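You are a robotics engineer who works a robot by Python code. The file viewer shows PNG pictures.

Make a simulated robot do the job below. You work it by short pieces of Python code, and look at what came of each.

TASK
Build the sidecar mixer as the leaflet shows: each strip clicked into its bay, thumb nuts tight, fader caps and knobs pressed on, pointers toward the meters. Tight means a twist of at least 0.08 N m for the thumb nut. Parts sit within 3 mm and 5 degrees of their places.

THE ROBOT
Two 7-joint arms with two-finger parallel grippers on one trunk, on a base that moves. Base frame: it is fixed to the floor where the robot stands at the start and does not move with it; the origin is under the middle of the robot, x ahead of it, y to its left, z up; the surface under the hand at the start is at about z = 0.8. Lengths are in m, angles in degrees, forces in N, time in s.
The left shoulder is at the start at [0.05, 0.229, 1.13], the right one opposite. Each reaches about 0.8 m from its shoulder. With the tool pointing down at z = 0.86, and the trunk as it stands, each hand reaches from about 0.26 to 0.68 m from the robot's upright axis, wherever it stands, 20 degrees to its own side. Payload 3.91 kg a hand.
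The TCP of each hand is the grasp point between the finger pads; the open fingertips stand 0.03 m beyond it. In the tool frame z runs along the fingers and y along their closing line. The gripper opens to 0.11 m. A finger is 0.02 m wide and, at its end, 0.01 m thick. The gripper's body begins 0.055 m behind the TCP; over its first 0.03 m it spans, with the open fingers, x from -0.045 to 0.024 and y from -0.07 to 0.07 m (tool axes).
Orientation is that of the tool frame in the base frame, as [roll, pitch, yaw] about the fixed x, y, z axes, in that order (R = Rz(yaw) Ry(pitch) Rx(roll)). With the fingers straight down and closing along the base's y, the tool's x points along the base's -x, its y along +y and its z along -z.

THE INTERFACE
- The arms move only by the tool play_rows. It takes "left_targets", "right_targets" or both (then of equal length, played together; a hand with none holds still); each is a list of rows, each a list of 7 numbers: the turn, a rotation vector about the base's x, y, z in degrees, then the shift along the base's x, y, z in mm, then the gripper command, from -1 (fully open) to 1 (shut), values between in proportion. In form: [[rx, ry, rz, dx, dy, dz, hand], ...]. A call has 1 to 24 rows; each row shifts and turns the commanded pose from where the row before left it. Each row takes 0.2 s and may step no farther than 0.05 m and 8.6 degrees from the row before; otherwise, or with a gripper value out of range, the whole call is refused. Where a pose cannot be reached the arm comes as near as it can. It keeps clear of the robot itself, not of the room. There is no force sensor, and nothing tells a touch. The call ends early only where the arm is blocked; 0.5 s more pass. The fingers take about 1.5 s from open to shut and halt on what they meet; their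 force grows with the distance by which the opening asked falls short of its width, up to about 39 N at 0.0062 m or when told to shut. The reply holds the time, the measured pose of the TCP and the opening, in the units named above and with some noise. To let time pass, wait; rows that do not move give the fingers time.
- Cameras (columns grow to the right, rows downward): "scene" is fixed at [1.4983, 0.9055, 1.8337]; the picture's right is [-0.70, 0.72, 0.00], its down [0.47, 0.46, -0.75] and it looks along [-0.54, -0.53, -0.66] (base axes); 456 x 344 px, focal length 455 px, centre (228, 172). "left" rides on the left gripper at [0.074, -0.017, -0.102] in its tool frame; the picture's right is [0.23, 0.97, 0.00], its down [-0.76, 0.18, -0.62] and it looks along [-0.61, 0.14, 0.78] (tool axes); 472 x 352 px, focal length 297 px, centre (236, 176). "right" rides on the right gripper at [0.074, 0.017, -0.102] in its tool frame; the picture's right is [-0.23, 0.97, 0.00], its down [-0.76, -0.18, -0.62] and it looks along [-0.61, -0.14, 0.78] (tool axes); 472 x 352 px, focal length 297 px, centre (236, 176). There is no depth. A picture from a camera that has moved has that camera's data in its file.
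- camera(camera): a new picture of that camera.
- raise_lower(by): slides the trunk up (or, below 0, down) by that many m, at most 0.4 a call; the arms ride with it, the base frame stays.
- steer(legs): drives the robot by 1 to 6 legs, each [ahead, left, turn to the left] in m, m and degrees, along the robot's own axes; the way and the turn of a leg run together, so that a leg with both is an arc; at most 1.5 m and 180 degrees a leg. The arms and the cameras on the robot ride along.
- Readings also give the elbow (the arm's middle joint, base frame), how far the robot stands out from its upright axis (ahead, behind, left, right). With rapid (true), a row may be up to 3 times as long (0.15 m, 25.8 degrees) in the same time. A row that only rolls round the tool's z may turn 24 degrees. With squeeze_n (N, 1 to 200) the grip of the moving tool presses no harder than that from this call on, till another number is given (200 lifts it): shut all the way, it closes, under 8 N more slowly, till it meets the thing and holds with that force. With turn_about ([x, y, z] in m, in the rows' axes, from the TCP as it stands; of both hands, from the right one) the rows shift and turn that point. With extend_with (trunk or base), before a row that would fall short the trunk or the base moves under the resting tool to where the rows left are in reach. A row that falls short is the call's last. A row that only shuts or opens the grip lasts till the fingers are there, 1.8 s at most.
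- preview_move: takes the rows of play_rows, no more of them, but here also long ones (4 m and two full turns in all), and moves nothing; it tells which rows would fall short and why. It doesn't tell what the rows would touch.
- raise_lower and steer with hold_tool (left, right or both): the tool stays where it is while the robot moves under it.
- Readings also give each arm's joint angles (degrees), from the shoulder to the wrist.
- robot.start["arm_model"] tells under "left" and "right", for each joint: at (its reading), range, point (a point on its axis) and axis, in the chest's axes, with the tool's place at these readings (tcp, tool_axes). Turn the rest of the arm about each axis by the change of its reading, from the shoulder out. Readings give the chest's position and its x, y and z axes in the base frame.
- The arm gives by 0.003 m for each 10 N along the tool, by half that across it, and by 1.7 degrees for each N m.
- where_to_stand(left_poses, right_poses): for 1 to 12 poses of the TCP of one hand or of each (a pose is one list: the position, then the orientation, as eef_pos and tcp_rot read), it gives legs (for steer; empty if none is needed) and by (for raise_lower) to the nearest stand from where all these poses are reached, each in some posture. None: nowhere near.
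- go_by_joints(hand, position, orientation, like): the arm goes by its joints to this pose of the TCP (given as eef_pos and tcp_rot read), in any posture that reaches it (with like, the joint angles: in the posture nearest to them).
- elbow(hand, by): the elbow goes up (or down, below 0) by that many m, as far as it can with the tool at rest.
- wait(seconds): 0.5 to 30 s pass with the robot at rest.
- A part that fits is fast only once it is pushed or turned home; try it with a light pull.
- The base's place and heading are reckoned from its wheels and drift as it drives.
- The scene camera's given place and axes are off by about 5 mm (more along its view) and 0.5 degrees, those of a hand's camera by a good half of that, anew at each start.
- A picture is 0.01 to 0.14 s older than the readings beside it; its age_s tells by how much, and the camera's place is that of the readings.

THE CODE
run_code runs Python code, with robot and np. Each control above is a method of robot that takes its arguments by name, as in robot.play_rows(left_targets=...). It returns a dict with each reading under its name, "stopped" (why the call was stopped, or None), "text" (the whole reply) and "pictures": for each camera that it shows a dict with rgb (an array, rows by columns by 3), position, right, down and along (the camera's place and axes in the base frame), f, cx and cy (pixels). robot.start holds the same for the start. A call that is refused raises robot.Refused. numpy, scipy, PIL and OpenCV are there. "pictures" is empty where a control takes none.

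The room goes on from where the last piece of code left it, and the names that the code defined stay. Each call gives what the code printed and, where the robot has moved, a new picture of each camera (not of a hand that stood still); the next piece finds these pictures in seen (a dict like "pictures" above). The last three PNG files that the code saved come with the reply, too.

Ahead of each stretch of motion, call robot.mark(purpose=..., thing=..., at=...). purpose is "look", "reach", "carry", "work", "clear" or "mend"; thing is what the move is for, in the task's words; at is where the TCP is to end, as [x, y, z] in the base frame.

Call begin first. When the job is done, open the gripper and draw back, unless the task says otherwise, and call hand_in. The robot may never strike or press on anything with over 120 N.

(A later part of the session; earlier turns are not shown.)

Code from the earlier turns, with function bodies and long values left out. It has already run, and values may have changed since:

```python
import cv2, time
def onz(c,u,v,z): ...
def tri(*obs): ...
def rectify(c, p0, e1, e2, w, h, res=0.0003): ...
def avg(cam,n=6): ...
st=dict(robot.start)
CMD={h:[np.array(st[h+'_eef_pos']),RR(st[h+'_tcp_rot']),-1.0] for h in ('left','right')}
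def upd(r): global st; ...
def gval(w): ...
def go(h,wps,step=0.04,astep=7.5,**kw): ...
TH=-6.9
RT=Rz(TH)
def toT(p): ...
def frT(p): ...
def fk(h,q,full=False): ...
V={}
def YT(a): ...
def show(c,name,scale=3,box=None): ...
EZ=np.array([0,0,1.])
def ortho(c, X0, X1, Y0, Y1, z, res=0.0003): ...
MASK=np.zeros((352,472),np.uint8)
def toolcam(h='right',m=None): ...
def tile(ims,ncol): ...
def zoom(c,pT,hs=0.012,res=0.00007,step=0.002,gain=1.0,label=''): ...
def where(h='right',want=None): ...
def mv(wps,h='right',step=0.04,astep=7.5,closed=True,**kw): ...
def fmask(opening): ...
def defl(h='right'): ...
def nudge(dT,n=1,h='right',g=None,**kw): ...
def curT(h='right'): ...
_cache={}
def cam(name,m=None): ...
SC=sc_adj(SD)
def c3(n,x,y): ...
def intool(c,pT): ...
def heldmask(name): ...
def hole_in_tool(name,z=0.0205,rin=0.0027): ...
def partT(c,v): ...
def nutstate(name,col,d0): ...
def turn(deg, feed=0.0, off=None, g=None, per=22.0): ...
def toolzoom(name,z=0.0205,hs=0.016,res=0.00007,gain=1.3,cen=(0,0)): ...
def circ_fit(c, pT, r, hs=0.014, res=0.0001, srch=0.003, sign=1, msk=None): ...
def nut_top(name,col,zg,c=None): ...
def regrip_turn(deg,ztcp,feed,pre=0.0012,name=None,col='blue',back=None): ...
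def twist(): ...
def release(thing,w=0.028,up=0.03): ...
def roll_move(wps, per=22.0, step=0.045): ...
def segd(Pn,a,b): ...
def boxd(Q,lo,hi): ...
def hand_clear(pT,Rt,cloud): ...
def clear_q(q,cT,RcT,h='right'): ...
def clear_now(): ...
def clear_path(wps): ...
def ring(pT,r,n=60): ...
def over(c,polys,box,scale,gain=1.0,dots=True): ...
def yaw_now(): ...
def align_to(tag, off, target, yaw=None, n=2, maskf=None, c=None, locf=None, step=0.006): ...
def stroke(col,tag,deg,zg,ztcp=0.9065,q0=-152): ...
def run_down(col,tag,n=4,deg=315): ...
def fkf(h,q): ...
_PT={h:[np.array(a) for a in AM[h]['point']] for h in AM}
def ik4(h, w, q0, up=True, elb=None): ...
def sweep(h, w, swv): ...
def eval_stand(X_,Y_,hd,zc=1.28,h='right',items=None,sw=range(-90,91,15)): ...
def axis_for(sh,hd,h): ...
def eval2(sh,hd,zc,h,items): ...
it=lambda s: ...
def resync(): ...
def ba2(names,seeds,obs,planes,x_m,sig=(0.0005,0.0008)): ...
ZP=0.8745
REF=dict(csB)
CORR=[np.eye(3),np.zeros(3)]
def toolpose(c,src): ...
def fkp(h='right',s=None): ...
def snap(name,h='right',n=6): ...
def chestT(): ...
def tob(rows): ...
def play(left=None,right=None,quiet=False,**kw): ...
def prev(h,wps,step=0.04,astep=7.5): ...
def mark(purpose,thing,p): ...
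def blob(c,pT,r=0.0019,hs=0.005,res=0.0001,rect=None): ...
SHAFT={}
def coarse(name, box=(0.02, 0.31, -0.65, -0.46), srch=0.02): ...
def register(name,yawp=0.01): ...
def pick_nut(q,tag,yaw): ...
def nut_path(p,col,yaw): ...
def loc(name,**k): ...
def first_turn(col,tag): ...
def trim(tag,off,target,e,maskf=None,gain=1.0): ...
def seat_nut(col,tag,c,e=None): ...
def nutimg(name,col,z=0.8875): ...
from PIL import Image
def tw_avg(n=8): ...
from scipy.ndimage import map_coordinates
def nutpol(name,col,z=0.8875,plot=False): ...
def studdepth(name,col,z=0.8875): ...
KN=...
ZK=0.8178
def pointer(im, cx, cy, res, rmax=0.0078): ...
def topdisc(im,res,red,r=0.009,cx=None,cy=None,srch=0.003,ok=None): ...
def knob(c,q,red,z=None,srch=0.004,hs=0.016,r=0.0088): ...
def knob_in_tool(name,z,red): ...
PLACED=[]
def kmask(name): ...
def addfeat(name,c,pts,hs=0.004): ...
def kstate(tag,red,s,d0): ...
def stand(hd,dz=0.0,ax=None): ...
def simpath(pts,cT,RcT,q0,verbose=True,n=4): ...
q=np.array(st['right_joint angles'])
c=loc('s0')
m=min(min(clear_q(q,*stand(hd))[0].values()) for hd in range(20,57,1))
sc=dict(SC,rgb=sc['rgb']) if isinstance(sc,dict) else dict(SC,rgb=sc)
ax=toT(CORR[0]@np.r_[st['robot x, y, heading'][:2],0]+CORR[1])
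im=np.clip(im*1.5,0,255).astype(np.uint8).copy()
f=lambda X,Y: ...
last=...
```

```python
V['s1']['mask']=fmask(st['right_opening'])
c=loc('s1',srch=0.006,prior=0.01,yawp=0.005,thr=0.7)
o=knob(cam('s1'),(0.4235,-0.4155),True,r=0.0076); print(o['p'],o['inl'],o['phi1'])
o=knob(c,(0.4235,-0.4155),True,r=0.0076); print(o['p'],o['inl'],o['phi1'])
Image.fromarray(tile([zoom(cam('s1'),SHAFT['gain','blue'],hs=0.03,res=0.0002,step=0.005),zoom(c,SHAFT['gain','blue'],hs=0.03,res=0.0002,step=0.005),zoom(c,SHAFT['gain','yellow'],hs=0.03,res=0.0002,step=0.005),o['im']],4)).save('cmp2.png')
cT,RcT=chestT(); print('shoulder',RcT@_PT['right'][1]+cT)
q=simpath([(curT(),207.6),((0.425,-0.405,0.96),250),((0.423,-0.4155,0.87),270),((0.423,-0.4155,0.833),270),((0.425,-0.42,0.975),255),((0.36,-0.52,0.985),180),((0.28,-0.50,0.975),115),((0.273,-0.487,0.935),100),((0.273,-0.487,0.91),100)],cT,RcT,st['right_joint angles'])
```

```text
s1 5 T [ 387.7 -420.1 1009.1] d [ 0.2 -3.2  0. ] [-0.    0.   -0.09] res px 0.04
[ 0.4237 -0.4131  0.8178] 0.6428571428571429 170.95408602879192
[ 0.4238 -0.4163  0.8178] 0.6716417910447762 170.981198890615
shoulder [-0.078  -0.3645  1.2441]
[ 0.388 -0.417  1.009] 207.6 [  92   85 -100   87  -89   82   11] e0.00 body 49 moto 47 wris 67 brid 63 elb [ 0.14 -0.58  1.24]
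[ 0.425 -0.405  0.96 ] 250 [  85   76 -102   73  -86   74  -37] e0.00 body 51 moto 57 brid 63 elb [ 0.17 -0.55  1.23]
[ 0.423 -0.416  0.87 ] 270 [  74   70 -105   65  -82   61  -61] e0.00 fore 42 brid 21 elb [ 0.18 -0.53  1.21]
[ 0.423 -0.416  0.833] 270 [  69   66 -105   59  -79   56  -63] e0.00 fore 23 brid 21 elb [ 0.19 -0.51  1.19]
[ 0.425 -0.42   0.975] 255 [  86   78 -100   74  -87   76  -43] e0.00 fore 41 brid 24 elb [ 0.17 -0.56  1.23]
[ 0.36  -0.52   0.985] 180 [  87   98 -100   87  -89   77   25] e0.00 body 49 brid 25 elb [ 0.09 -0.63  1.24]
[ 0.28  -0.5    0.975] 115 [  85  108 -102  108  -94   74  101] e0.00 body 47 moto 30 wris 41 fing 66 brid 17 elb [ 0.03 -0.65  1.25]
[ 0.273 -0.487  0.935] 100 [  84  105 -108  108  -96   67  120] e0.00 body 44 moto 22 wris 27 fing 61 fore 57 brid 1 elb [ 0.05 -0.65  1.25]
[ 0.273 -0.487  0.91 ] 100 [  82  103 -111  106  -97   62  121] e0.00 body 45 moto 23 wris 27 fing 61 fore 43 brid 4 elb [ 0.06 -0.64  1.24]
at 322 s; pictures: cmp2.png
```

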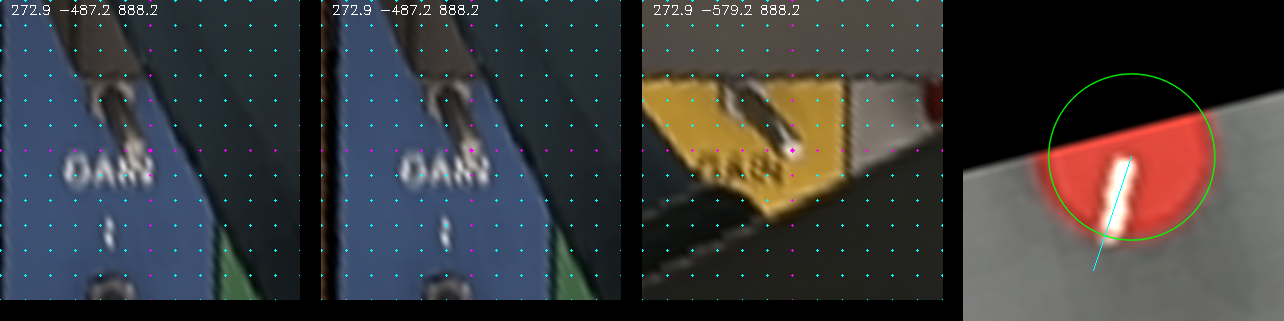

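```python
def shiftcorr(c):
    t=np.r_[c['d'][:2],0]; CORR[1]=CORR[1]+t; CMD['right'][0]=CMD['right'][0]+t; _cache.clear()
shiftcorr(c)
ck=loc('k1',verbose=False); cs=REF['s0']
print('bridge corner',toT(tri([(ck,(276.5,57)),(cs,(310,54.5))])[0]) if False else [np.round(toT(onz(a,*u,0.928)),4) for a,u in ((ck,(276,57)),(ck,(60,101)),(cs,(309,55)),(cs,(60,70.5)))])
q=np.array([0.4238,-0.4163,ZK]); yg=271
mark('reach','red knob',frT((q[0],q[1],0.833)))
mv([dict(p=frT((0.425,-0.41,0.955)),R=YT(252),astep=8.4),dict(p=frT((q[0],q[1],0.90)),R=YT(yg),astep=8.4)]); o=clear_now()
if o['fore']>45:
    mv([dict(p=frT((q[0],q[1],0.856)),R=YT(yg),step=0.02)]); clear_now()
    snap('l0h'); o=knob(cam('l0h'),q,True,r=0.0076); print(o['p'],o['r'],o['inl'],o['phi'],o['phi1'])
```

```text
bridge corner [array([ 0.3175, -0.6488,  0.928 ]), array([ 0.3175, -0.566 ,  0.928 ]), array([ 0.3166, -0.6489,  0.928 ]), array([ 0.3166, -0.4989,  0.928 ])]
T mm [ 422.1 -415.9  899.2] yaw -88.93 tiltY 0.06 tiltX -0.21 open 33.9 q [  76   73 -102   68  -85   65  -60] t 324.5 err [-1.7  0.4 -0.8] 
clear mm {'body': 95, 'motor': 128, 'cam': 136, 'wrist': 93, 'fing': 107, 'fore': 57, 'upper': 170, 'bridge': 33} elbow [ 0.179 -0.539  1.213]
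T mm [ 424.6 -416.7  856.8] yaw -89.07 tiltY -0.13 tiltX 0.32 open 33.9 q [  73   68 -106   63  -80   58  -63] t 325.6 err [ 0.8 -0.4  0.8] 
clear mm {'body': 93, 'motor': 138, 'cam': 142, 'wrist': 95, 'fing': 99, 'fore': 37, 'upper': 148, 'bridge': 19} elbow [ 0.187 -0.523  1.2  ]
[ 0.4238 -0.4159  0.8178] 0.007597514521503332 0.9279279279279279 171.2811352731348 169.10827239489672
at 326 s; pictures: scene, right
```

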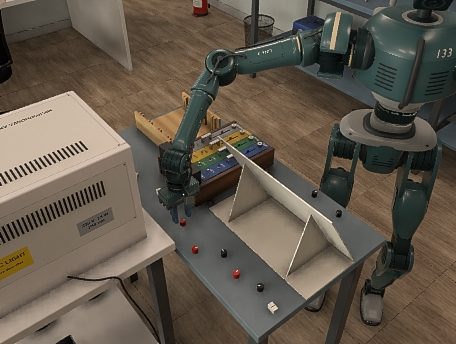

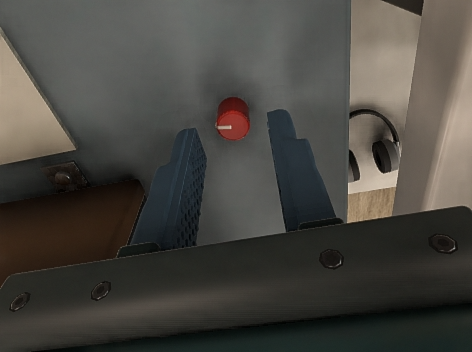

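```python
def grab_knob(q,yg,red,tag):
    mv([dict(p=frT((q[0],q[1],0.833)),R=YT(yg),step=0.008)])
    snap(tag+'d'); o2=knob(cam(tag+'d'),q,red,r=0.0076)
    go('right',[dict(g=1.0,n=1)],quiet=True,squeeze_n=200); snap(tag+'g')
    ih=knob_in_tool(tag+'g',curT()[2]-ZK,red); pre=toolpose(V[tag+'g'],'est'); pre=pre[1].T@(frT(o2['p'])-pre[0])
    print('in hand',np.round(ih['p']*1000,2),'before closing',np.round(pre*1000,2),'r %.2f inl %.2f psi %.1f %.1f'%(ih['r']*1000,ih['inl'],ih['psi'],ih['psi1']),'before %.1f %.1f'%tuple((x-yaw_now()+180)%360-180 for x in (o2['phi'],o2['phi1'])),'open',st['right_opening'])
    Image.fromarray(tile([o2['im'],ih['im']],2)).resize((1284,642)).save('cmp2.png'); return ih
ih=grab_knob(o['p'],yg,True,'l0'); clear_now()
```

```text
T mm [ 424.3 -416.5  833.2] yaw -89.08 tiltY 0.10 tiltX -0.14 open 33.9 q [  69   66 -106   59  -78   56  -64] t 326.6 err [ 0.5 -0.6  0.2] 
in hand [ 0.63  0.25 16.19] before closing [ 0.8   0.85 16.19] r 7.45 inl 0.84 psi -98.2 -99.6 before -98.6 -100.2 open 0.0167
clear mm {'body': 89, 'motor': 133, 'cam': 134, 'wrist': 100, 'fing': 97, 'fore': 25, 'upper': 133, 'bridge': 18} elbow [ 0.191 -0.512  1.188]
at 327 s; pictures: scene, right, cmp2.png
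```

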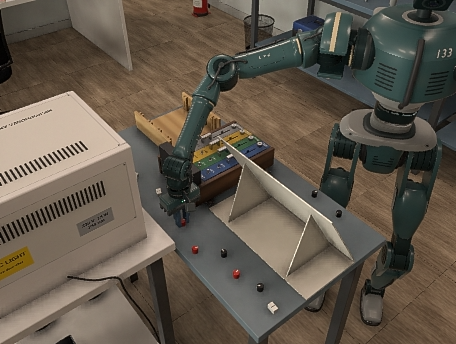

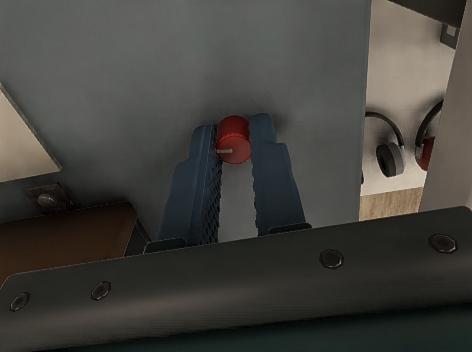

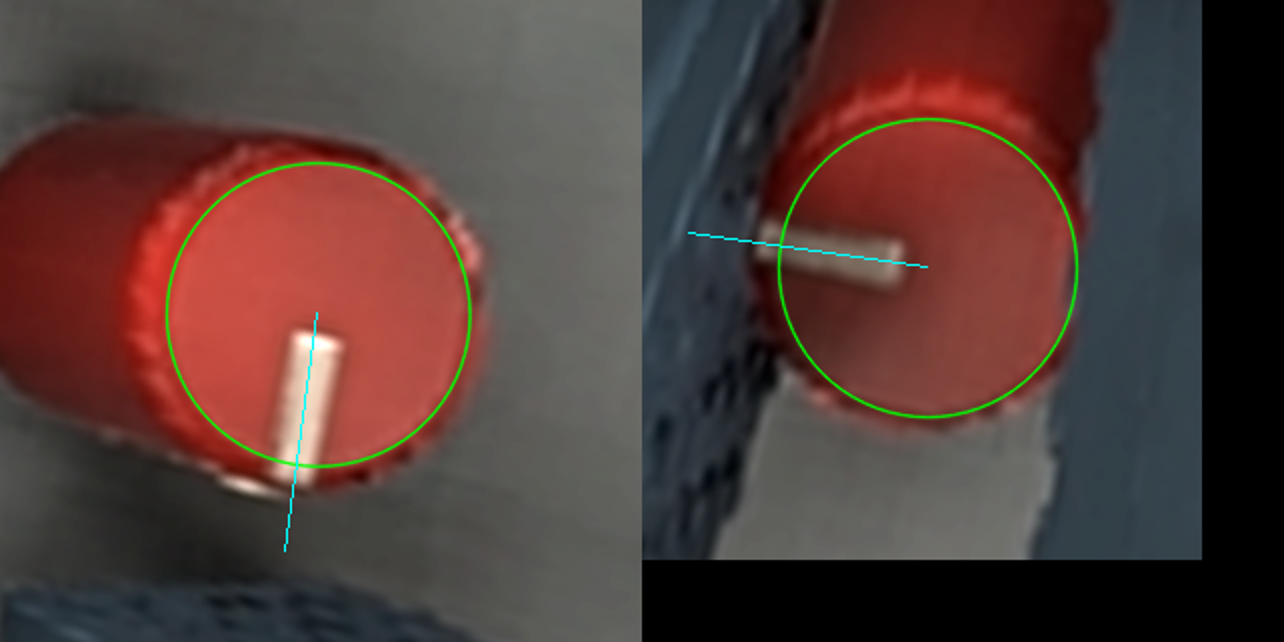

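```python
ZK=0.8174; HK=0.0181
hk=np.array([0.00063,0.0001,0.0162]); yp=99.4; sg=SHAFT['gain','blue']
mark('carry','red knob',frT((sg[0],sg[1],0.911)))
p=curT()
mv([dict(p=frT(p+[0.002,0,0.03]),R=YT(271),step=0.02),dict(p=frT((0.428,-0.42,0.97)),R=YT(250),astep=17,step=0.045),dict(p=frT((0.365,-0.52,0.985)),R=YT(180),astep=17),dict(p=frT((0.28,-0.505,0.975)),R=YT(110),astep=17),dict(p=frT((sg[0]-0.002,sg[1]-0.003,0.955)),R=YT(yp),astep=8,step=0.02),dict(p=frT((sg[0],sg[1],0.934)),R=YT(yp),step=0.012)],rapid=True)
clear_now(); snap('l1'); V['l1']['mask']=kmask('l1'); c=loc('l1',srch=0.004,prior=0.003); print(np.round((partT(c,hk)-sg)*1000,1))
i2=knob_in_tool('l1',hk[2],True); print(np.round(i2['p']*1000,2),i2['r'],i2['inl'],i2['psi'],i2['psi1'])
show(V['l1'],'a.png',3)
```

```text
T mm [ 273.8 -486.8  932.8] yaw 99.67 tiltY -0.02 tiltX 0.07 open 16.7 q [  81  105 -105  108  -96   67  121] t 331.6 err [ 0.9  0.4 -1.2] 
clear mm {'body': 44, 'motor': 22, 'cam': 98, 'wrist': 27, 'fing': 61, 'fore': 55, 'upper': 308, 'bridge': 3} elbow [ 0.052 -0.65   1.243]
l1 10 T [ 273.9 -486.6  932. ] d [ 0.2  0.2 -0.8] [ 0.    0.01 -0.3 ] res px 0.11
[ 1.  -0.  27.6]
[ 0.57 -0.48 16.2 ] 0.007562801486696613 0.794392523364486 -103.63998845127264 -101.0048462893136
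at 332 s; pictures: scene, right, a.png
```

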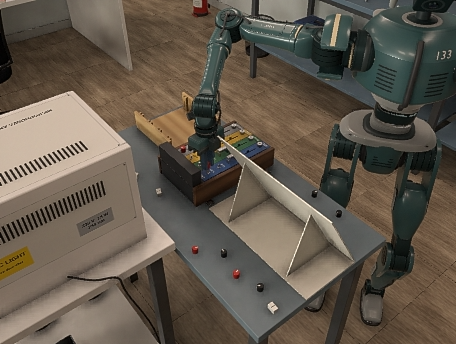

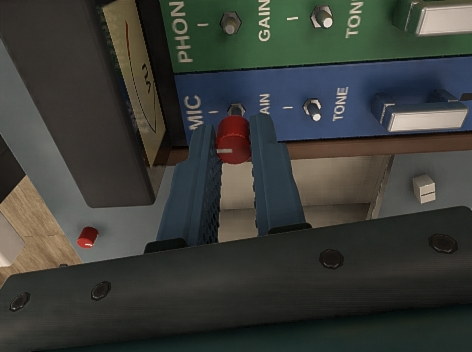

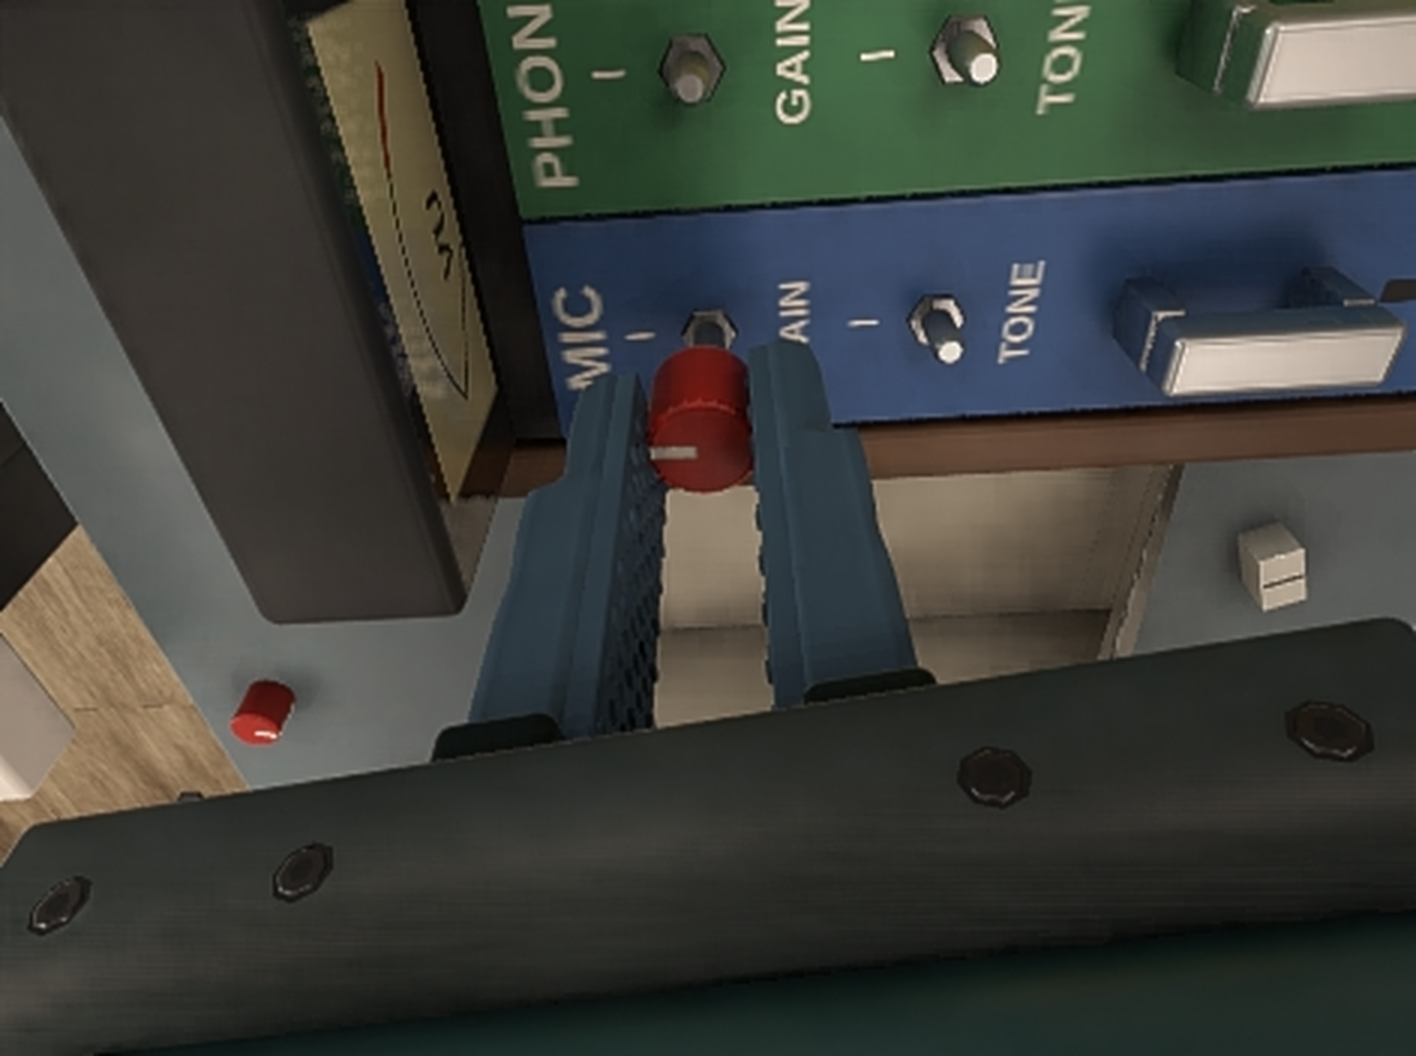

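```python
def bar(im,cx,cy,res,a):
    # inner end and direction of the white bar; up = first axis, left = second axis
    g=im.astype(np.float32)[...,1:].mean(2); a=np.radians(a)
    for it in range(3):
        d=np.array([np.cos(a),np.sin(a)]); n=np.array([-d[1],d[0]])
        S,T_=np.meshgrid(np.arange(-0.003,0.0066,0.0001),np.arange(-0.0026,0.00261,0.0001),indexing='ij')
        U=S*d[0]+T_*n[0]; W=S*d[1]+T_*n[1]; P_=map_coordinates(g,[cy-U/res,cx-W/res],order=1)
        rows=np.where(S[:,0]>0.002)[0]; tt=[]
        for i in rows:
            pr=P_[i]; bg=np.linspace(pr[:4].mean(),pr[-4:].mean(),len(pr)); w=np.clip((pr-bg)/(pr-bg).max()-0.3,0,0.5); tt.append((w*T_[i]).sum()/w.sum())
        k,b=np.polyfit(S[rows,0],tt,1)
        cx-=b*n[1]/res; cy-=b*n[0]/res; a+=np.arctan(k)
    pr=P_[:,21:32].mean(1); lo=np.median(pr[:15]); hi=np.median(pr[52:70]); i=np.argmax(pr>(lo+hi)/2); s=S[i-1,0]+0.0001*((lo+hi)/2-pr[i-1])/(pr[i]-pr[i-1])
    return cx-s*np.sin(a)/res,cy-s*np.cos(a)/res,np.degrees(a)
def bar_in_tool(name,z,red):
    c=dict(toolcam()); c['rgb']=V[name]['rgb']; c['mask']=np.zeros_like(MASK); res=0.0001; hs=0.014
    im=rectify(c,np.array([hs,-hs,z]),np.array([0,1.,0]),np.array([-1.,0,0]),2*hs,2*hs,res)
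    k=knob_in_tool(name,z,red); x,y,a=bar(im,(k['p'][1]+hs)/res,(hs-k['p'][0])/res,res,k['psi1']+180)
    return np.array([hs-y*res,-hs+x*res,z]),(a+360)%360-180,k
ims=[]
for n,z in [('k0g',0.0156),('k1',0.0156),('k2',0.0156),('k10',0.0156),('l0g',0.0162),('l1',0.0162)]:
    e_,a,k=bar_in_tool(n,z,True); print(n,'bar end',np.round(e_*1000,2),'psi %.1f'%a,'circle',np.round(k['p']*1000,2)); ims.append(k['im'])
for n in ['k0h','k0d','l0h','l0d','k11']:
    cc=cam(n) if n!='k11' else REF['k11']; q=KN['red0'] if n[:2]=='k0' else (0.4238,-0.416) if n[0]=='l' else SHAFT['gain','grey']; z=ZK if n!='k11' else 0.8946
    o=knob(cc,q,True,z=z,r=0.0076); im=ortho(cc,o['p'][0]-0.014,o['p'][0]+0.014,o['p'][1]-0.014,o['p'][1]+0.014,z,0.0001); x,y,a=bar(im,140,140,0.0001,o['phi1'])
    print(n,'bar end from centre',np.round([(140-y)*0.1,(140-x)*0.1],2),'phi %.1f'%a,'cam dir',np.round((toT(cc['position'])-o['p'])[:2]/0.076,2))
Image.fromarray(tile(ims,3)).resize((1680,1120)).save('cmp2.png')
```

```text
k0g bar end [ 0.79 -0.02 15.6 ] psi 178.3 circle [-0.04 -0.04 15.6 ]
k1 bar end [ 0.9  0.  15.6] psi 177.8 circle [-0.12  0.07 15.6 ]
k2 bar end [ 0.91  0.01 15.6 ] psi 177.8 circle [-0.13  0.11 15.6 ]
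k10 bar end [ 0.93  0.   15.6 ] psi 177.7 circle [-0.16  0.12 15.6 ]
l0g bar end [ 0.77 -1.09 16.2 ] psi -99.2 circle [ 0.63  0.25 16.2 ]
l1 bar end [ 0.91 -1.22 16.2 ] psi -101.2 circle [ 0.57 -0.48 16.2 ]
k0h bar end from centre [ 0.73 -0.5 ] phi -37.9 cam dir [ 0.7  -0.78]
k0d bar end from centre [0.14 0.15] phi -37.1 cam dir [ 0.67 -0.78]
l0h bar end from centre [-0.96  0.  ] phi 169.1 cam dir [0.23 0.98]
l0d bar end from centre [-0.98  0.05] phi 170.7 cam dir [0.23 1.  ]
k11 bar end from centre [1.03 0.05] phi 0.3 cam dir [ 1.02 -0.22]
at 332 s; pictures: cmp2.png
```

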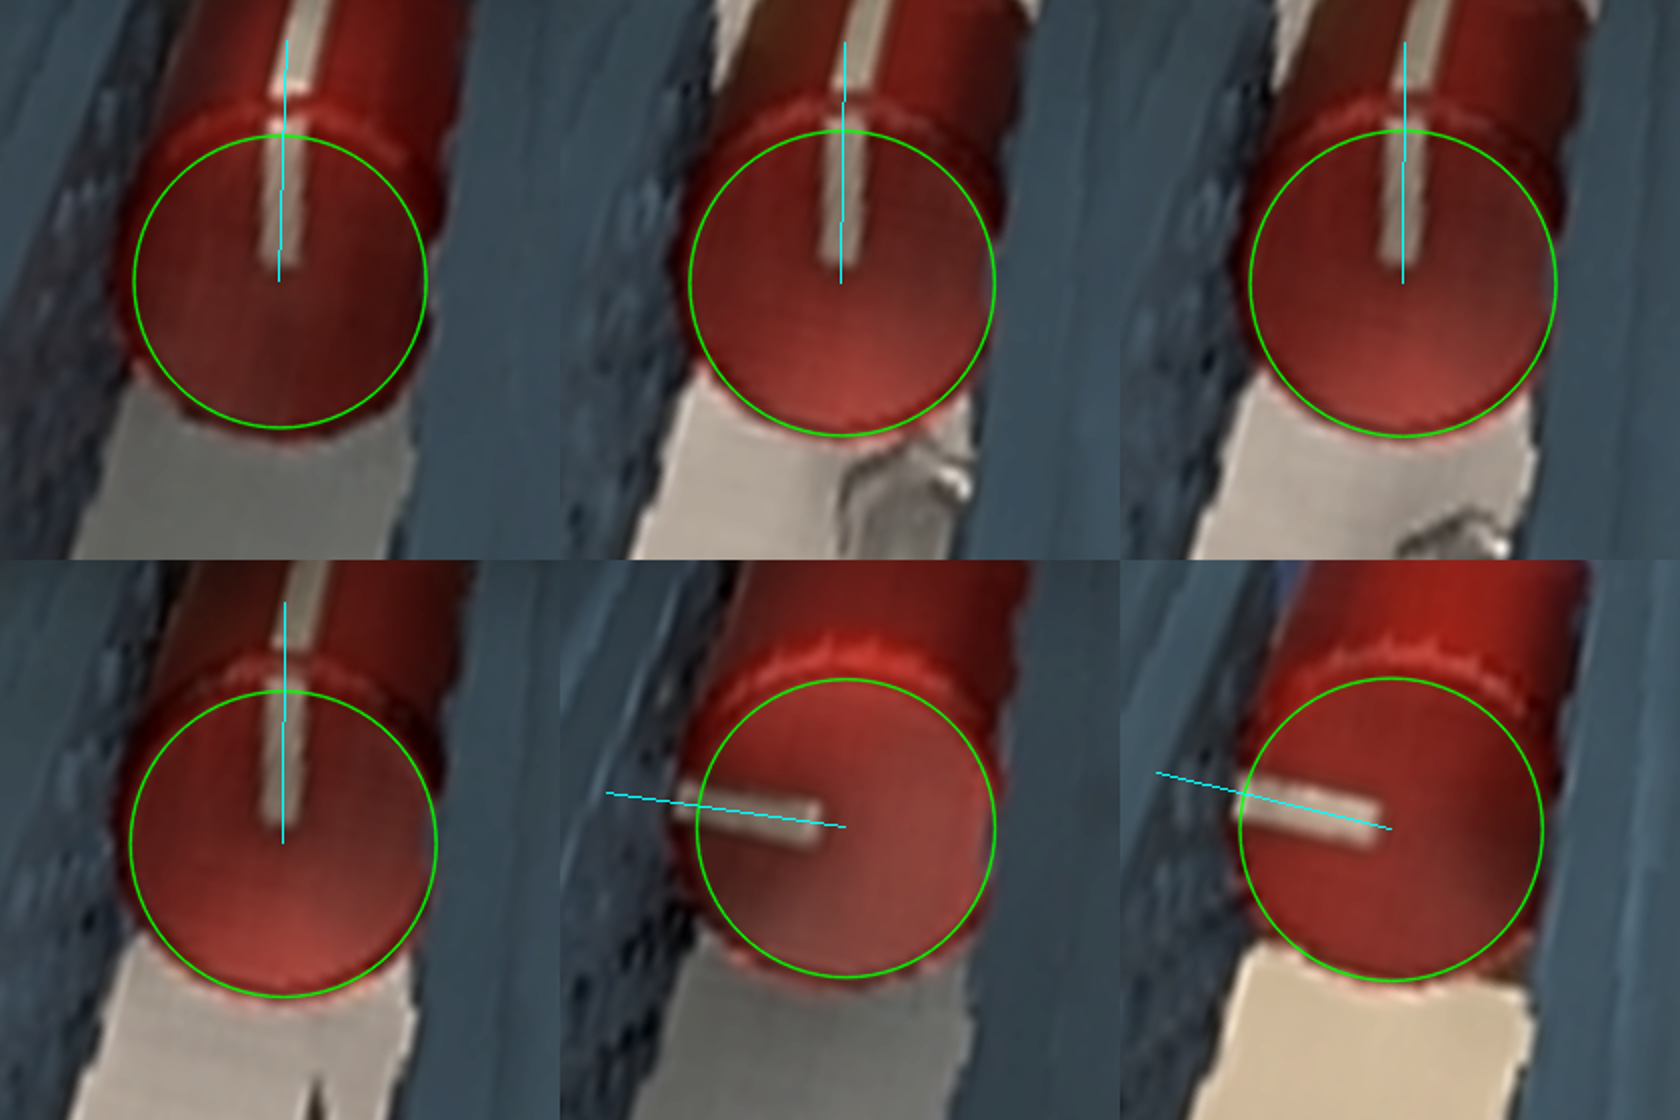

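```python
def knob_hand(name,z,red):
    e_,a,k=bar_in_tool(name,z,red); b=np.radians(a+180)
    return e_-0.001*np.array([np.cos(b),-np.sin(b),0]),a,k
def yawv(c): return np.degrees(np.arctan2(*(-(RT.T@c['tp'][1][:,0]))[1::-1]))
def kst(tag,red,s,d0):
    snap(tag); V[tag]['mask']=kmask(tag); c=loc(tag,verbose=False); h_,a,k=knob_hand(tag,hk[2],red); pt=partT(c,hk); df=defl()-d0
    print(tag,'n',c['n'],'top z %.1f'%(pt[2]*1000),'off',np.round((pt-s)[:2]*1000,1),'in hand',np.round((h_-hk)[:2]*1000,2),'phi %.1f'%((yawv(c)+a+180)%360-180),'defl',np.round(df*1000,1),st['stopped'] or '')
    return pt-np.r_[s[:2],0],df,(h_-hk)
def start_part(s,zc,tag,c,yaw,stf,thing):
    # zc: height of the part's top when it just touches the shaft's top
    tgt=np.r_[s[:2],zc+0.0018]
    c,e=align_to(tag+'a',hk,tgt,yaw=yaw,c=c,maskf=kmask)
    for i in range(3):
        if np.hypot(*e[:2])>0.00055:
            nudge((-0.8*e[0],-0.8*e[1],-0.0004 if e[2]>-0.0006 else 0),1); snap(tag+'a'); V[tag+'a']['mask']=kmask(tag+'a'); c=loc(tag+'a',verbose=False); e=partT(c,hk)-tgt; print('  trim',c['n'],np.round(e*1000,2))
    if np.hypot(*e[:2])>0.0008: return None
    mark('work',thing,frT(np.r_[s[:2],zc-0.0115+hk[2]])); d0=defl()
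    nudge((-0.6*e[0],-0.6*e[1],-(0.0018+e[2])-0.0035),2); pt,df,_=stf(tag+'b',d0)
    for i in range(2):
        if pt[2]>zc-0.0013:
            nudge((-0.9*pt[0],-0.9*pt[1],0),1); pt,df,_=stf(tag+'b',d0)
    return (pt,df,d0) if pt[2]<=zc-0.0013 else None
def home_part(r,zh,tag,stf,over=0.0062,pull=0.0018):
    pt,df,d0=r; free=df[2]
    nudge((0,0,-(pt[2]-zh)-over),4); pt,df,sl=stf(tag+'c',d0); z1=pt[2]
    if abs(z1-zh)>0.0009 or np.abs(sl).max()>0.0006: return False
    nudge((0,0,df[2]-free+pull),2); pt,df,sl=stf(tag+'d',d0); print('  pull mm %.1f rise %.1f'%((free-df[2])*1000,(pt[2]-z1)*1000))
    return pt[2]-z1<0.0007
hk=np.array([0.00068,-0.0001,0.0162]); stf=lambda t,d0: kst(t,True,sg,d0)
r=start_part(sg,0.8882+HK,'l2',c,100.3,stf,'red knob')
if r: ok=home_part(r,0.8946,'l2',stf); print(ok)
```

```text
l2a n 10 err mm [-0.17  0.55  0.38] T mm [ 272.7 -486.9  925.4] yaw 100.19 tiltY -0.01 tiltX 0.10 open 16.7 q [  80  104 -106  108  -96   65  121] t 332.3 
  trim 11 [ 0.89 -0.22 -0.33]
  trim 10 [ 0.18  0.47 -0.64]
l2b n 11 top z 902.9 off [0.1 0.2] in hand [ 0.06 -0.14] phi -1.0 defl [-0.4  0.5  0.1] 
l2c n 9 top z 894.0 off [0.1 0.3] in hand [ 0.06 -0.15] phi -0.8 defl [-0.4  0.7  5.3] 
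l2d n 9 top z 894.1 off [0.2 0.3] in hand [ 0.1  -0.16] phi 0.1 defl [-0.3  0.4 -0.9] 
  pull mm 1.0 rise 0.0
True
at 336 s; pictures: scene, right
```

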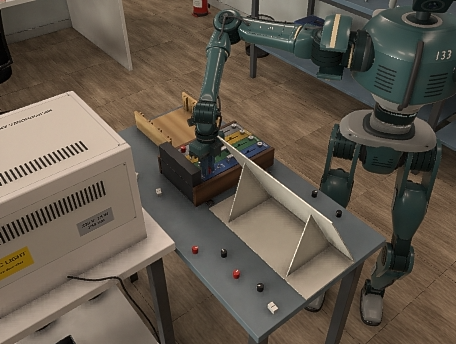

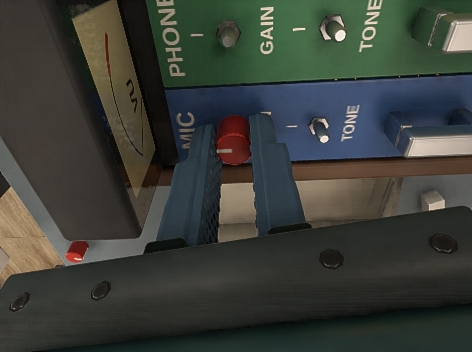

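```python
d0=r[2]; nudge((0,0,0.0011),1); pt,df,sl=stf('l2e',d0)
if pt[2]<0.8947:
    PLACED.append(('gain','blue')); mark('clear','red knob',frT((sg[0],sg[1]-0.01,0.98)))
    go('right',[dict(g=gval(0.026),n=1)],quiet=True)
    p=curT(); mv([dict(p=frT(p+[0,-0.001,0.03]),step=0.015),dict(p=frT((0.28,-0.505,0.98)),R=YT(108),g=gval(0.034))])
    mark('reach','red knob',frT((0.456,-0.307,0.833)))
    mv([dict(p=frT((0.36,-0.515,0.995)),R=YT(170),astep=17),dict(p=frT((0.425,-0.44,1.0)),R=YT(225),astep=17)],rapid=True); clear_now()
    q=np.array(st['right_joint angles']); a0=chestT()[0][:2]
    for t in np.linspace(0,1,7): print(round(t,2),clear_q(q,*stand(35.8+22*t,0,np.array([-0.2528,-0.2174])+np.array([-0.022,-0.035])*min(1,2*t))))
    print(st['robot x, y, heading'],st['chest position'])
```

```text
l2e n 9 top z 894.1 off [0.2 0.3] in hand [ 0.08 -0.16] phi -0.5 defl [-0.2  0.3 -2. ] 
T mm [ 280.5 -505.6  981.2] yaw 108.04 tiltY -0.23 tiltX 0.27 open 33.8 q [ 83 109 -97 108 -92  76 108] t 338.6 err [ 0.5 -0.6  1.2] 
T mm [ 423.6 -440.   999.9] yaw -134.76 tiltY -0.22 tiltX -0.01 open 33.8 q [ 80  81 -88  75 -90  82 -15] t 340.6 err [-1.4 -0.  -0.1] 
clear mm {'body': 73, 'motor': 93, 'cam': 159, 'wrist': 100, 'fing': 99, 'fore': 124, 'upper': 212, 'bridge': 65} elbow [ 0.156 -0.573  1.231]
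0.0 ({'body': 72, 'motor': 92, 'cam': 157, 'wrist': 98, 'fing': 98, 'fore': 123, 'upper': 212, 'bridge': 65}, array([ 0.1544, -0.5715,  1.2306]))
0.17 ({'body': 76, 'motor': 91, 'cam': 162, 'wrist': 102, 'fing': 103, 'fore': 117, 'upper': 196, 'bridge': 86}, array([ 0.1688, -0.5564,  1.2306]))
0.33 ({'body': 77, 'motor': 95, 'cam': 163, 'wrist': 105, 'fing': 104, 'fore': 113, 'upper': 182, 'bridge': 109}, array([ 0.1815, -0.5399,  1.2306]))
0.5 ({'body': 76, 'motor': 96, 'cam': 161, 'wrist': 105, 'fing': 103, 'fore': 111, 'upper': 168, 'bridge': 134}, array([ 0.1924, -0.5223,  1.2306]))
0.67 ({'body': 80, 'motor': 102, 'cam': 164, 'wrist': 109, 'fing': 107, 'fore': 113, 'upper': 148, 'bridge': 174}, array([ 0.2087, -0.4918,  1.2306]))
0.83 ({'body': 80, 'motor': 105, 'cam': 164, 'wrist': 110, 'fing': 108, 'fore': 114, 'upper': 133, 'bridge': 215}, array([ 0.2231, -0.4604,  1.2306]))
1.0 ({'body': 79, 'motor': 106, 'cam': 160, 'wrist': 109, 'fing': 106, 'fore': 116, 'upper': 124, 'bridge': 254}, array([ 0.2353, -0.4282,  1.2306]))
[0.2619, 0.4343, 28.9] [0.2621, 0.4415, 1.2418]
at 341 s; pictures: scene, right
```

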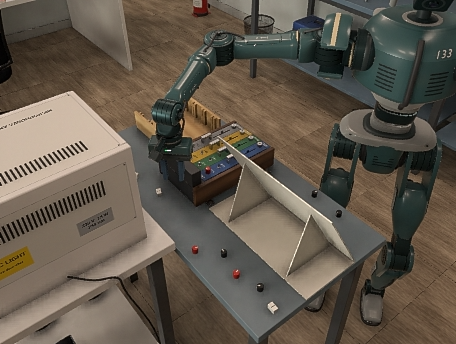

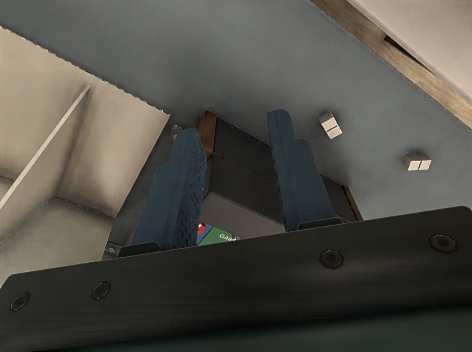

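```python
r=upd(robot.steer(legs=[[-0.04,-0.01,5.0],[0,0,18.0]])); resync(); print(r['stopped'],r['robot x, y, heading'],r['chest position']); where(); clear_now()
cT,RcT=chestT(); print('chest',cT,'shoulder',RcT@_PT['right'][1]+cT)
snap('s2'); show(V['s2'],'a.png',3)
```

```text
None [0.2307, 0.4133, 52.4] [0.2331, 0.4129, 1.2413]
T mm [ 432.9 -186.4  999.4] yaw -111.62 tiltY -0.21 tiltX 0.05 open 33.8 q [ 80  81 -88  75 -90  82 -15] t 342.8 
clear mm {'body': 77, 'motor': 105, 'cam': 158, 'wrist': 107, 'fing': 104, 'fore': 115, 'upper': 122, 'bridge': 270} elbow [ 0.24  -0.413  1.23 ]
chest [-0.2785 -0.2454  1.2413] shoulder [-0.056  -0.3191  1.2413]
at 343 s; pictures: scene, right, left, a.png
```

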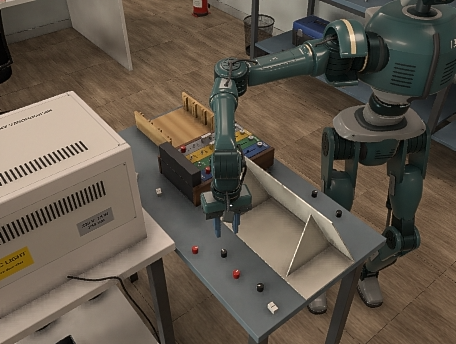

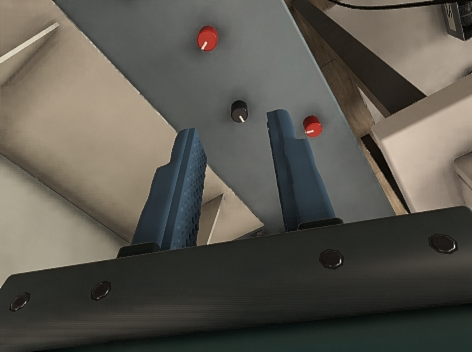

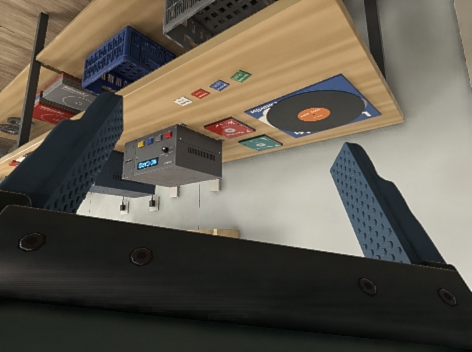

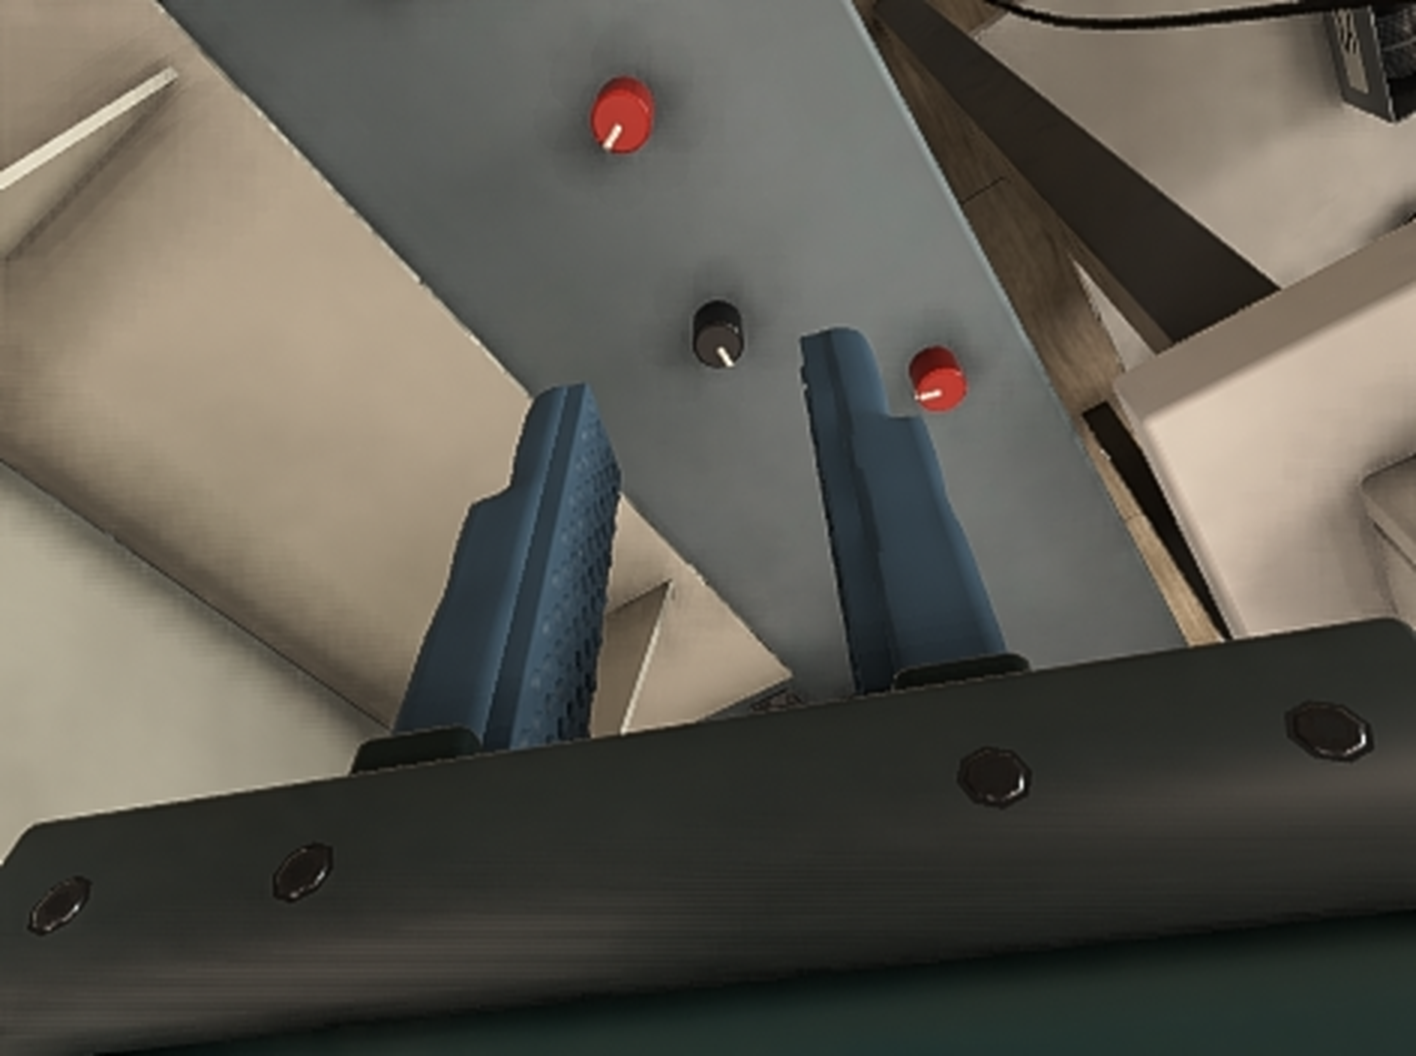

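```python
c=cam('s2'); ims=[]; PHI={}
for k,u in [('red3',(207.3,40)),('blk1',(239.3,113.5)),('red2',(313.5,128.3))]:
    q=toT(onz(c,*u,ZK)); o=knob(c,q,k[0]=='r',r=0.0078,srch=0.002); print(k,np.round(o['p'],4),'was',KN[k],'inl %.2f phi %.1f %.1f'%(o['inl'],o['phi'],o['phi1'])); ims.append(o['im']); KN[k]=tuple(o['p'][:2]); PHI[k]=o['phi1']
print('leaflet base corner',toT(onz(c,264,224.5,0.803)),'s1:',toT(onz(loc('s1',srch=0.006,prior=0.01,yawp=0.005,thr=0.7,verbose=False),219.3,101,0.803)))
print('gusset',toT(onz(c,223.5,194,0.803)),toT(onz(c,58.5,25,0.803)),'s1:',toT(onz(loc('s1',srch=0.006,prior=0.01,yawp=0.005,thr=0.7,verbose=False),140.5,93,0.803)))
Image.fromarray(tile(ims,3)).save('cmp2.png')
cT,RcT=chestT()
q=simpath([(curT(),248.4),((*KN['red3'],0.90),250),((*KN['red3'],0.833),250),((0.43,-0.18,0.93),250),((0.43,-0.42,0.985),200),((0.36,-0.54,0.985),120),((0.273,-0.579,0.95),45),((0.273,-0.579,0.91),45)],cT,RcT,st['right_joint angles'])
q=simpath([((0.273,-0.579,0.98),45),((0.38,-0.5,0.99),130),((0.45,-0.35,0.96),220),((*KN['red2'],0.9),240),((*KN['red2'],0.833),240),((0.45,-0.32,0.92),240),((0.42,-0.45,0.985),180),((0.3,-0.535,0.98),90),((0.273,-0.533,0.91),77)],cT,RcT,q)
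```

```text
red3 [ 0.4178 -0.1663  0.8174] was (0.427, -0.167) inl 0.67 phi -164.0 -160.4
blk1 [ 0.4006 -0.2425  0.8174] was (0.409, -0.244) inl 0.78 phi -106.6 -94.5
red2 [ 0.4556 -0.303   0.8174] was (0.458, -0.304) inl 0.73 phi 171.1 161.4
leaflet base corner [ 0.3261 -0.4133  0.803 ] s1: [ 0.3262 -0.4179  0.803 ]
gusset [ 0.3131 -0.3314  0.803 ] [ 0.3122 -0.0808  0.803 ] s1: [ 0.3144 -0.334   0.803 ]
[ 0.433 -0.186  0.999] 248.4 [ 80  81 -88  75 -89  82 -15] e0.00  elb [ 0.24 -0.41  1.23]
[ 0.418 -0.166  0.9  ] 250 [ 70  74 -93  71 -88  67 -14] e0.00 fore 57 elb [ 0.25 -0.38  1.2 ]
[ 0.418 -0.166  0.833] 250 [ 63  68 -95  62 -85  59 -17] e0.00 fore 19 elb [ 0.25 -0.36  1.18]
[ 0.43 -0.18  0.93] 250 [ 73  77 -91  71 -88  72 -17] e0.00 fore 34 elb [ 0.24 -0.4   1.21]
[ 0.43  -0.42   0.985] 200 [ 72 108 -93  78 -80  72   7] e0.00  elb [ 0.17 -0.53  1.26]
[ 0.36  -0.54   0.985] 120 [  68  126 -100   85  -74   64   74] e0.00 brid 27 elb [ 0.09 -0.59  1.3 ]
[ 0.273 -0.579  0.95 ] 45 [  61  136 -111   98  -69   48  144] e0.00 brid 1 elb [ 0.05 -0.6   1.34]
[ 0.273 -0.579  0.91 ] 45 [  64  131 -118   95  -71   43  145] e0.00 brid 8 elb [ 0.06 -0.6   1.32]
[ 0.273 -0.579  0.98 ] 45 [  59  139 -106   99  -68   51  143] e0.00 brid 23 elb [ 0.03 -0.6   1.35]
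[ 0.38 -0.5   0.99] 130 [ 66 121 -95  85 -74  66  69] e0.00 brid 24 elb [ 0.11 -0.57  1.3 ]
[ 0.45 -0.35  0.96] 220 [ 69  97 -91  73 -81  70  -6] e0.00 brid 28 elb [ 0.2  -0.49  1.25]
[ 0.456 -0.303  0.9  ] 240 [ 65  86 -95  66 -79  63 -24] e0.00  elb [ 0.23 -0.45  1.22]
[ 0.456 -0.303  0.833] 240 [ 57  79 -98  56 -71  54 -29] e0.00 fore 34 elb [ 0.24 -0.41  1.2 ]
[ 0.45 -0.32  0.92] 240 [ 65  91 -92  70 -80  65 -24] e0.00 fore 46 elb [ 0.22 -0.47  1.23]
[ 0.42  -0.45   0.985] 180 [ 64 111 -91  78 -75  68  23] e0.00 brid 59 elb [ 0.16 -0.54  1.28]
[ 0.3   -0.535  0.98 ] 90 [  55  133 -101  100  -69   52  106] e0.00 moto 58 wris 63 brid 22 elb [ 0.06 -0.58  1.35]
[ 0.273 -0.533  0.91 ] 77 [  56  128 -113  101  -72   38  122] e0.00 moto 65 brid 0 elb [ 0.09 -0.58  1.33]
at 343 s; pictures: cmp2.png
```

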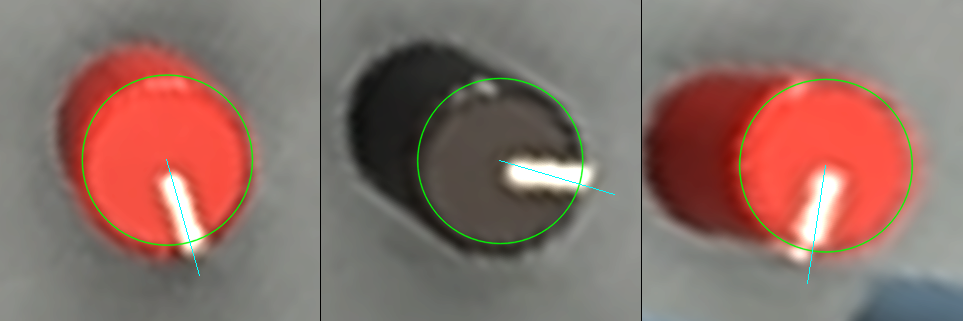

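```python
CORR[1]=CORR[1]+RT@np.array([0,-0.004,0]); resync()
for k in ('red3','blk1','red2'): KN[k]=(KN[k][0],KN[k][1]-0.004)
KN['blk2']=(0.398,-0.098); KN['cap3']=(0.413,-0.035)
cT,RcT=chestT(); sh=(RcT@_PT['right'][1]+cT)[:2]; hd=np.degrees(np.arctan2(RcT[1,0],RcT[0,0]))
for zc in (1.241,1.275):
    eval2(sh,hd,zc,'right',[(k,KN[k]) for k in ('red3','red2','blk1','blk2','cap3')]+[('gainD',(0.273,-0.579,0.91)),('toneM',(0.23,-0.625,0.91)),('toneB',(0.23,-0.487,0.91))])
def swivel():
    cT,RcT=chestT(); pts=fk('right',st['right_joint angles'],True)[2]@RcT.T+cT; u=pts[5]-pts[1]; u/=np.linalg.norm(u); e=pts[3]-pts[1]; e-=u*(e@u); z=EZ-u*u[2]
    return np.degrees(np.arccos(e@z/np.linalg.norm(e)/np.linalg.norm(z)))
print('swivel now',swivel())
```

```text
right axis [-0.279 -0.249] hd 59.36491976205287 zc 1.241
  red3     45:38(88,62,138) 60:28(73,66,112) 75:13(54,67,80) 90:-7(36,64,51) 110:-34(23,56,23) 130:-33(20,46,3) 150:-33(21,36,13)
  red2     45:45(80,76,129) 60:32(48,78,85) 75:14(19,75,43) 90:-7(6,69,18) 110:-34(3,60,2) 130:-36(6,51,17) 150:-33(12,42,31)
  blk1     60:21(65,79,104) 75:4(20,77,47) 90:-18(2,70,18) 130:-33(1,46,15) 150:-33(7,35,27)
  blk2     45:27(87,52,137) 60:20(77,57,115) 75:8(63,58,91) 90:-10(50,57,66) 110:-34(37,51,38) 130:-32(30,43,15) 150:-35(29,33,2)
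  cap3     45:15(79,40,131) 60:9(74,42,113) 75:1(67,43,95) 90:-10(61,43,76) 110:-26(53,40,52) 130:-33(48,36,30) 150:-35(46,30,9)
  gainD    30:129(51,127,116) 45:129(66,132,117) 60:129(80,137,117) 75:129(92,142,115)
  toneM    30:182(56,134,124) 45:182(69,140,122) 60:182(81,145,119)
  toneB    30:61(42,127,107) 45:61(60,131,113) 60:61(76,137,117) 75:61(91,142,118)
right axis [-0.279 -0.249] hd 59.36491976205287 zc 1.275
  red3     45:39(77,60,129) 60:30(64,63,105) 75:17(49,63,77) 90:-0(35,60,52) 110:-26(25,53,25) 130:-32(21,44,5) 150:-34(21,35,12)
  red2     30:55(77,69,141) 45:47(62,73,113) 60:35(40,73,79) 75:20(22,70,48) 90:3(12,65,24) 110:-21(8,57,2) 130:-32(9,49,14) 150:-33(13,41,29)
  blk1     45:33(80,72,132) 60:23(51,75,91) 75:8(21,73,50) 90:-11(6,66,24) 110:-34(1,55,2) 130:-33(3,44,12) 150:-32(7,34,26)
  blk2     45:26(78,50,131) 60:20(69,53,110) 75:10(58,54,88) 90:-4(47,53,66) 110:-26(37,48,39) 130:-32(31,40,17) 150:-33(29,32,1)
  cap3     30:9(73,32,142) 45:7(70,35,126) 60:4(67,36,110) 75:-1(63,37,93) 90:-6(59,36,76) 110:-15(55,35,53) 130:-23(51,32,32) 150:-29(49,28,11)
  gainD    30:129(57,123,123) 45:129(72,129,124) 60:129(85,135,123) 75:129(97,141,121)
  toneM    30:182(63,130,130) 45:182(75,137,128) 60:182(86,144,124)
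  toneB    30:61(48,122,114) 45:61(66,128,121) 60:61(82,134,124) 75:61(96,141,124)
swivel now 84.70397656736101
at 343 s; pictures: none, as the robot has not moved
```

```python
q=np.r_[KN['red3'],ZK]; yg=272
mark('reach','red knob',frT((q[0],q[1],0.833)))
r=upd(robot.elbow(hand='right',by=0.07)); resync(); where(); clear_now(); print(swivel())
mv([dict(p=frT((q[0],q[1],0.895)),R=YT(yg),astep=8.4)]); o=clear_now(); print(swivel())
cT,RcT=chestT(); simpath([(curT(),yg),((q[0],q[1],0.833),yg)],cT,RcT,st['right_joint angles'])
```

```text
T mm [ 432.7 -191.1  999.3] yaw -111.67 tiltY -0.23 tiltX 0.09 open 33.8 q [ 126   76 -147   75  -76   72  -16] t 344.8 
clear mm {'body': 76, 'motor': 104, 'cam': 157, 'wrist': 106, 'fing': 103, 'fore': 137, 'upper': 168, 'bridge': 265} elbow [ 0.24  -0.407  1.278]
67.55102003284873
T mm [ 416.6 -169.7  893.4] yaw -87.87 tiltY 0.02 tiltX -0.19 open 33.8 q [  96   71 -131   71  -75   58  -38] t 346.3 err [-1.2  0.6 -1.6] 
clear mm {'body': 91, 'motor': 126, 'cam': 129, 'wrist': 87, 'fing': 106, 'fore': 65, 'upper': 126, 'bridge': 247} elbow [ 0.251 -0.368  1.237]
59.22069038521257
[ 0.417 -0.17   0.893] 272 [  96   71 -131   71  -75   58  -38] e0.00 fore 65 elb [ 0.25 -0.37  1.24]
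[ 0.418 -0.17   0.833] 272 [  84   65 -130   62  -68   50  -42] e0.00 fore 33 elb [ 0.25 -0.34  1.21]
at 346 s; pictures: scene, right
```

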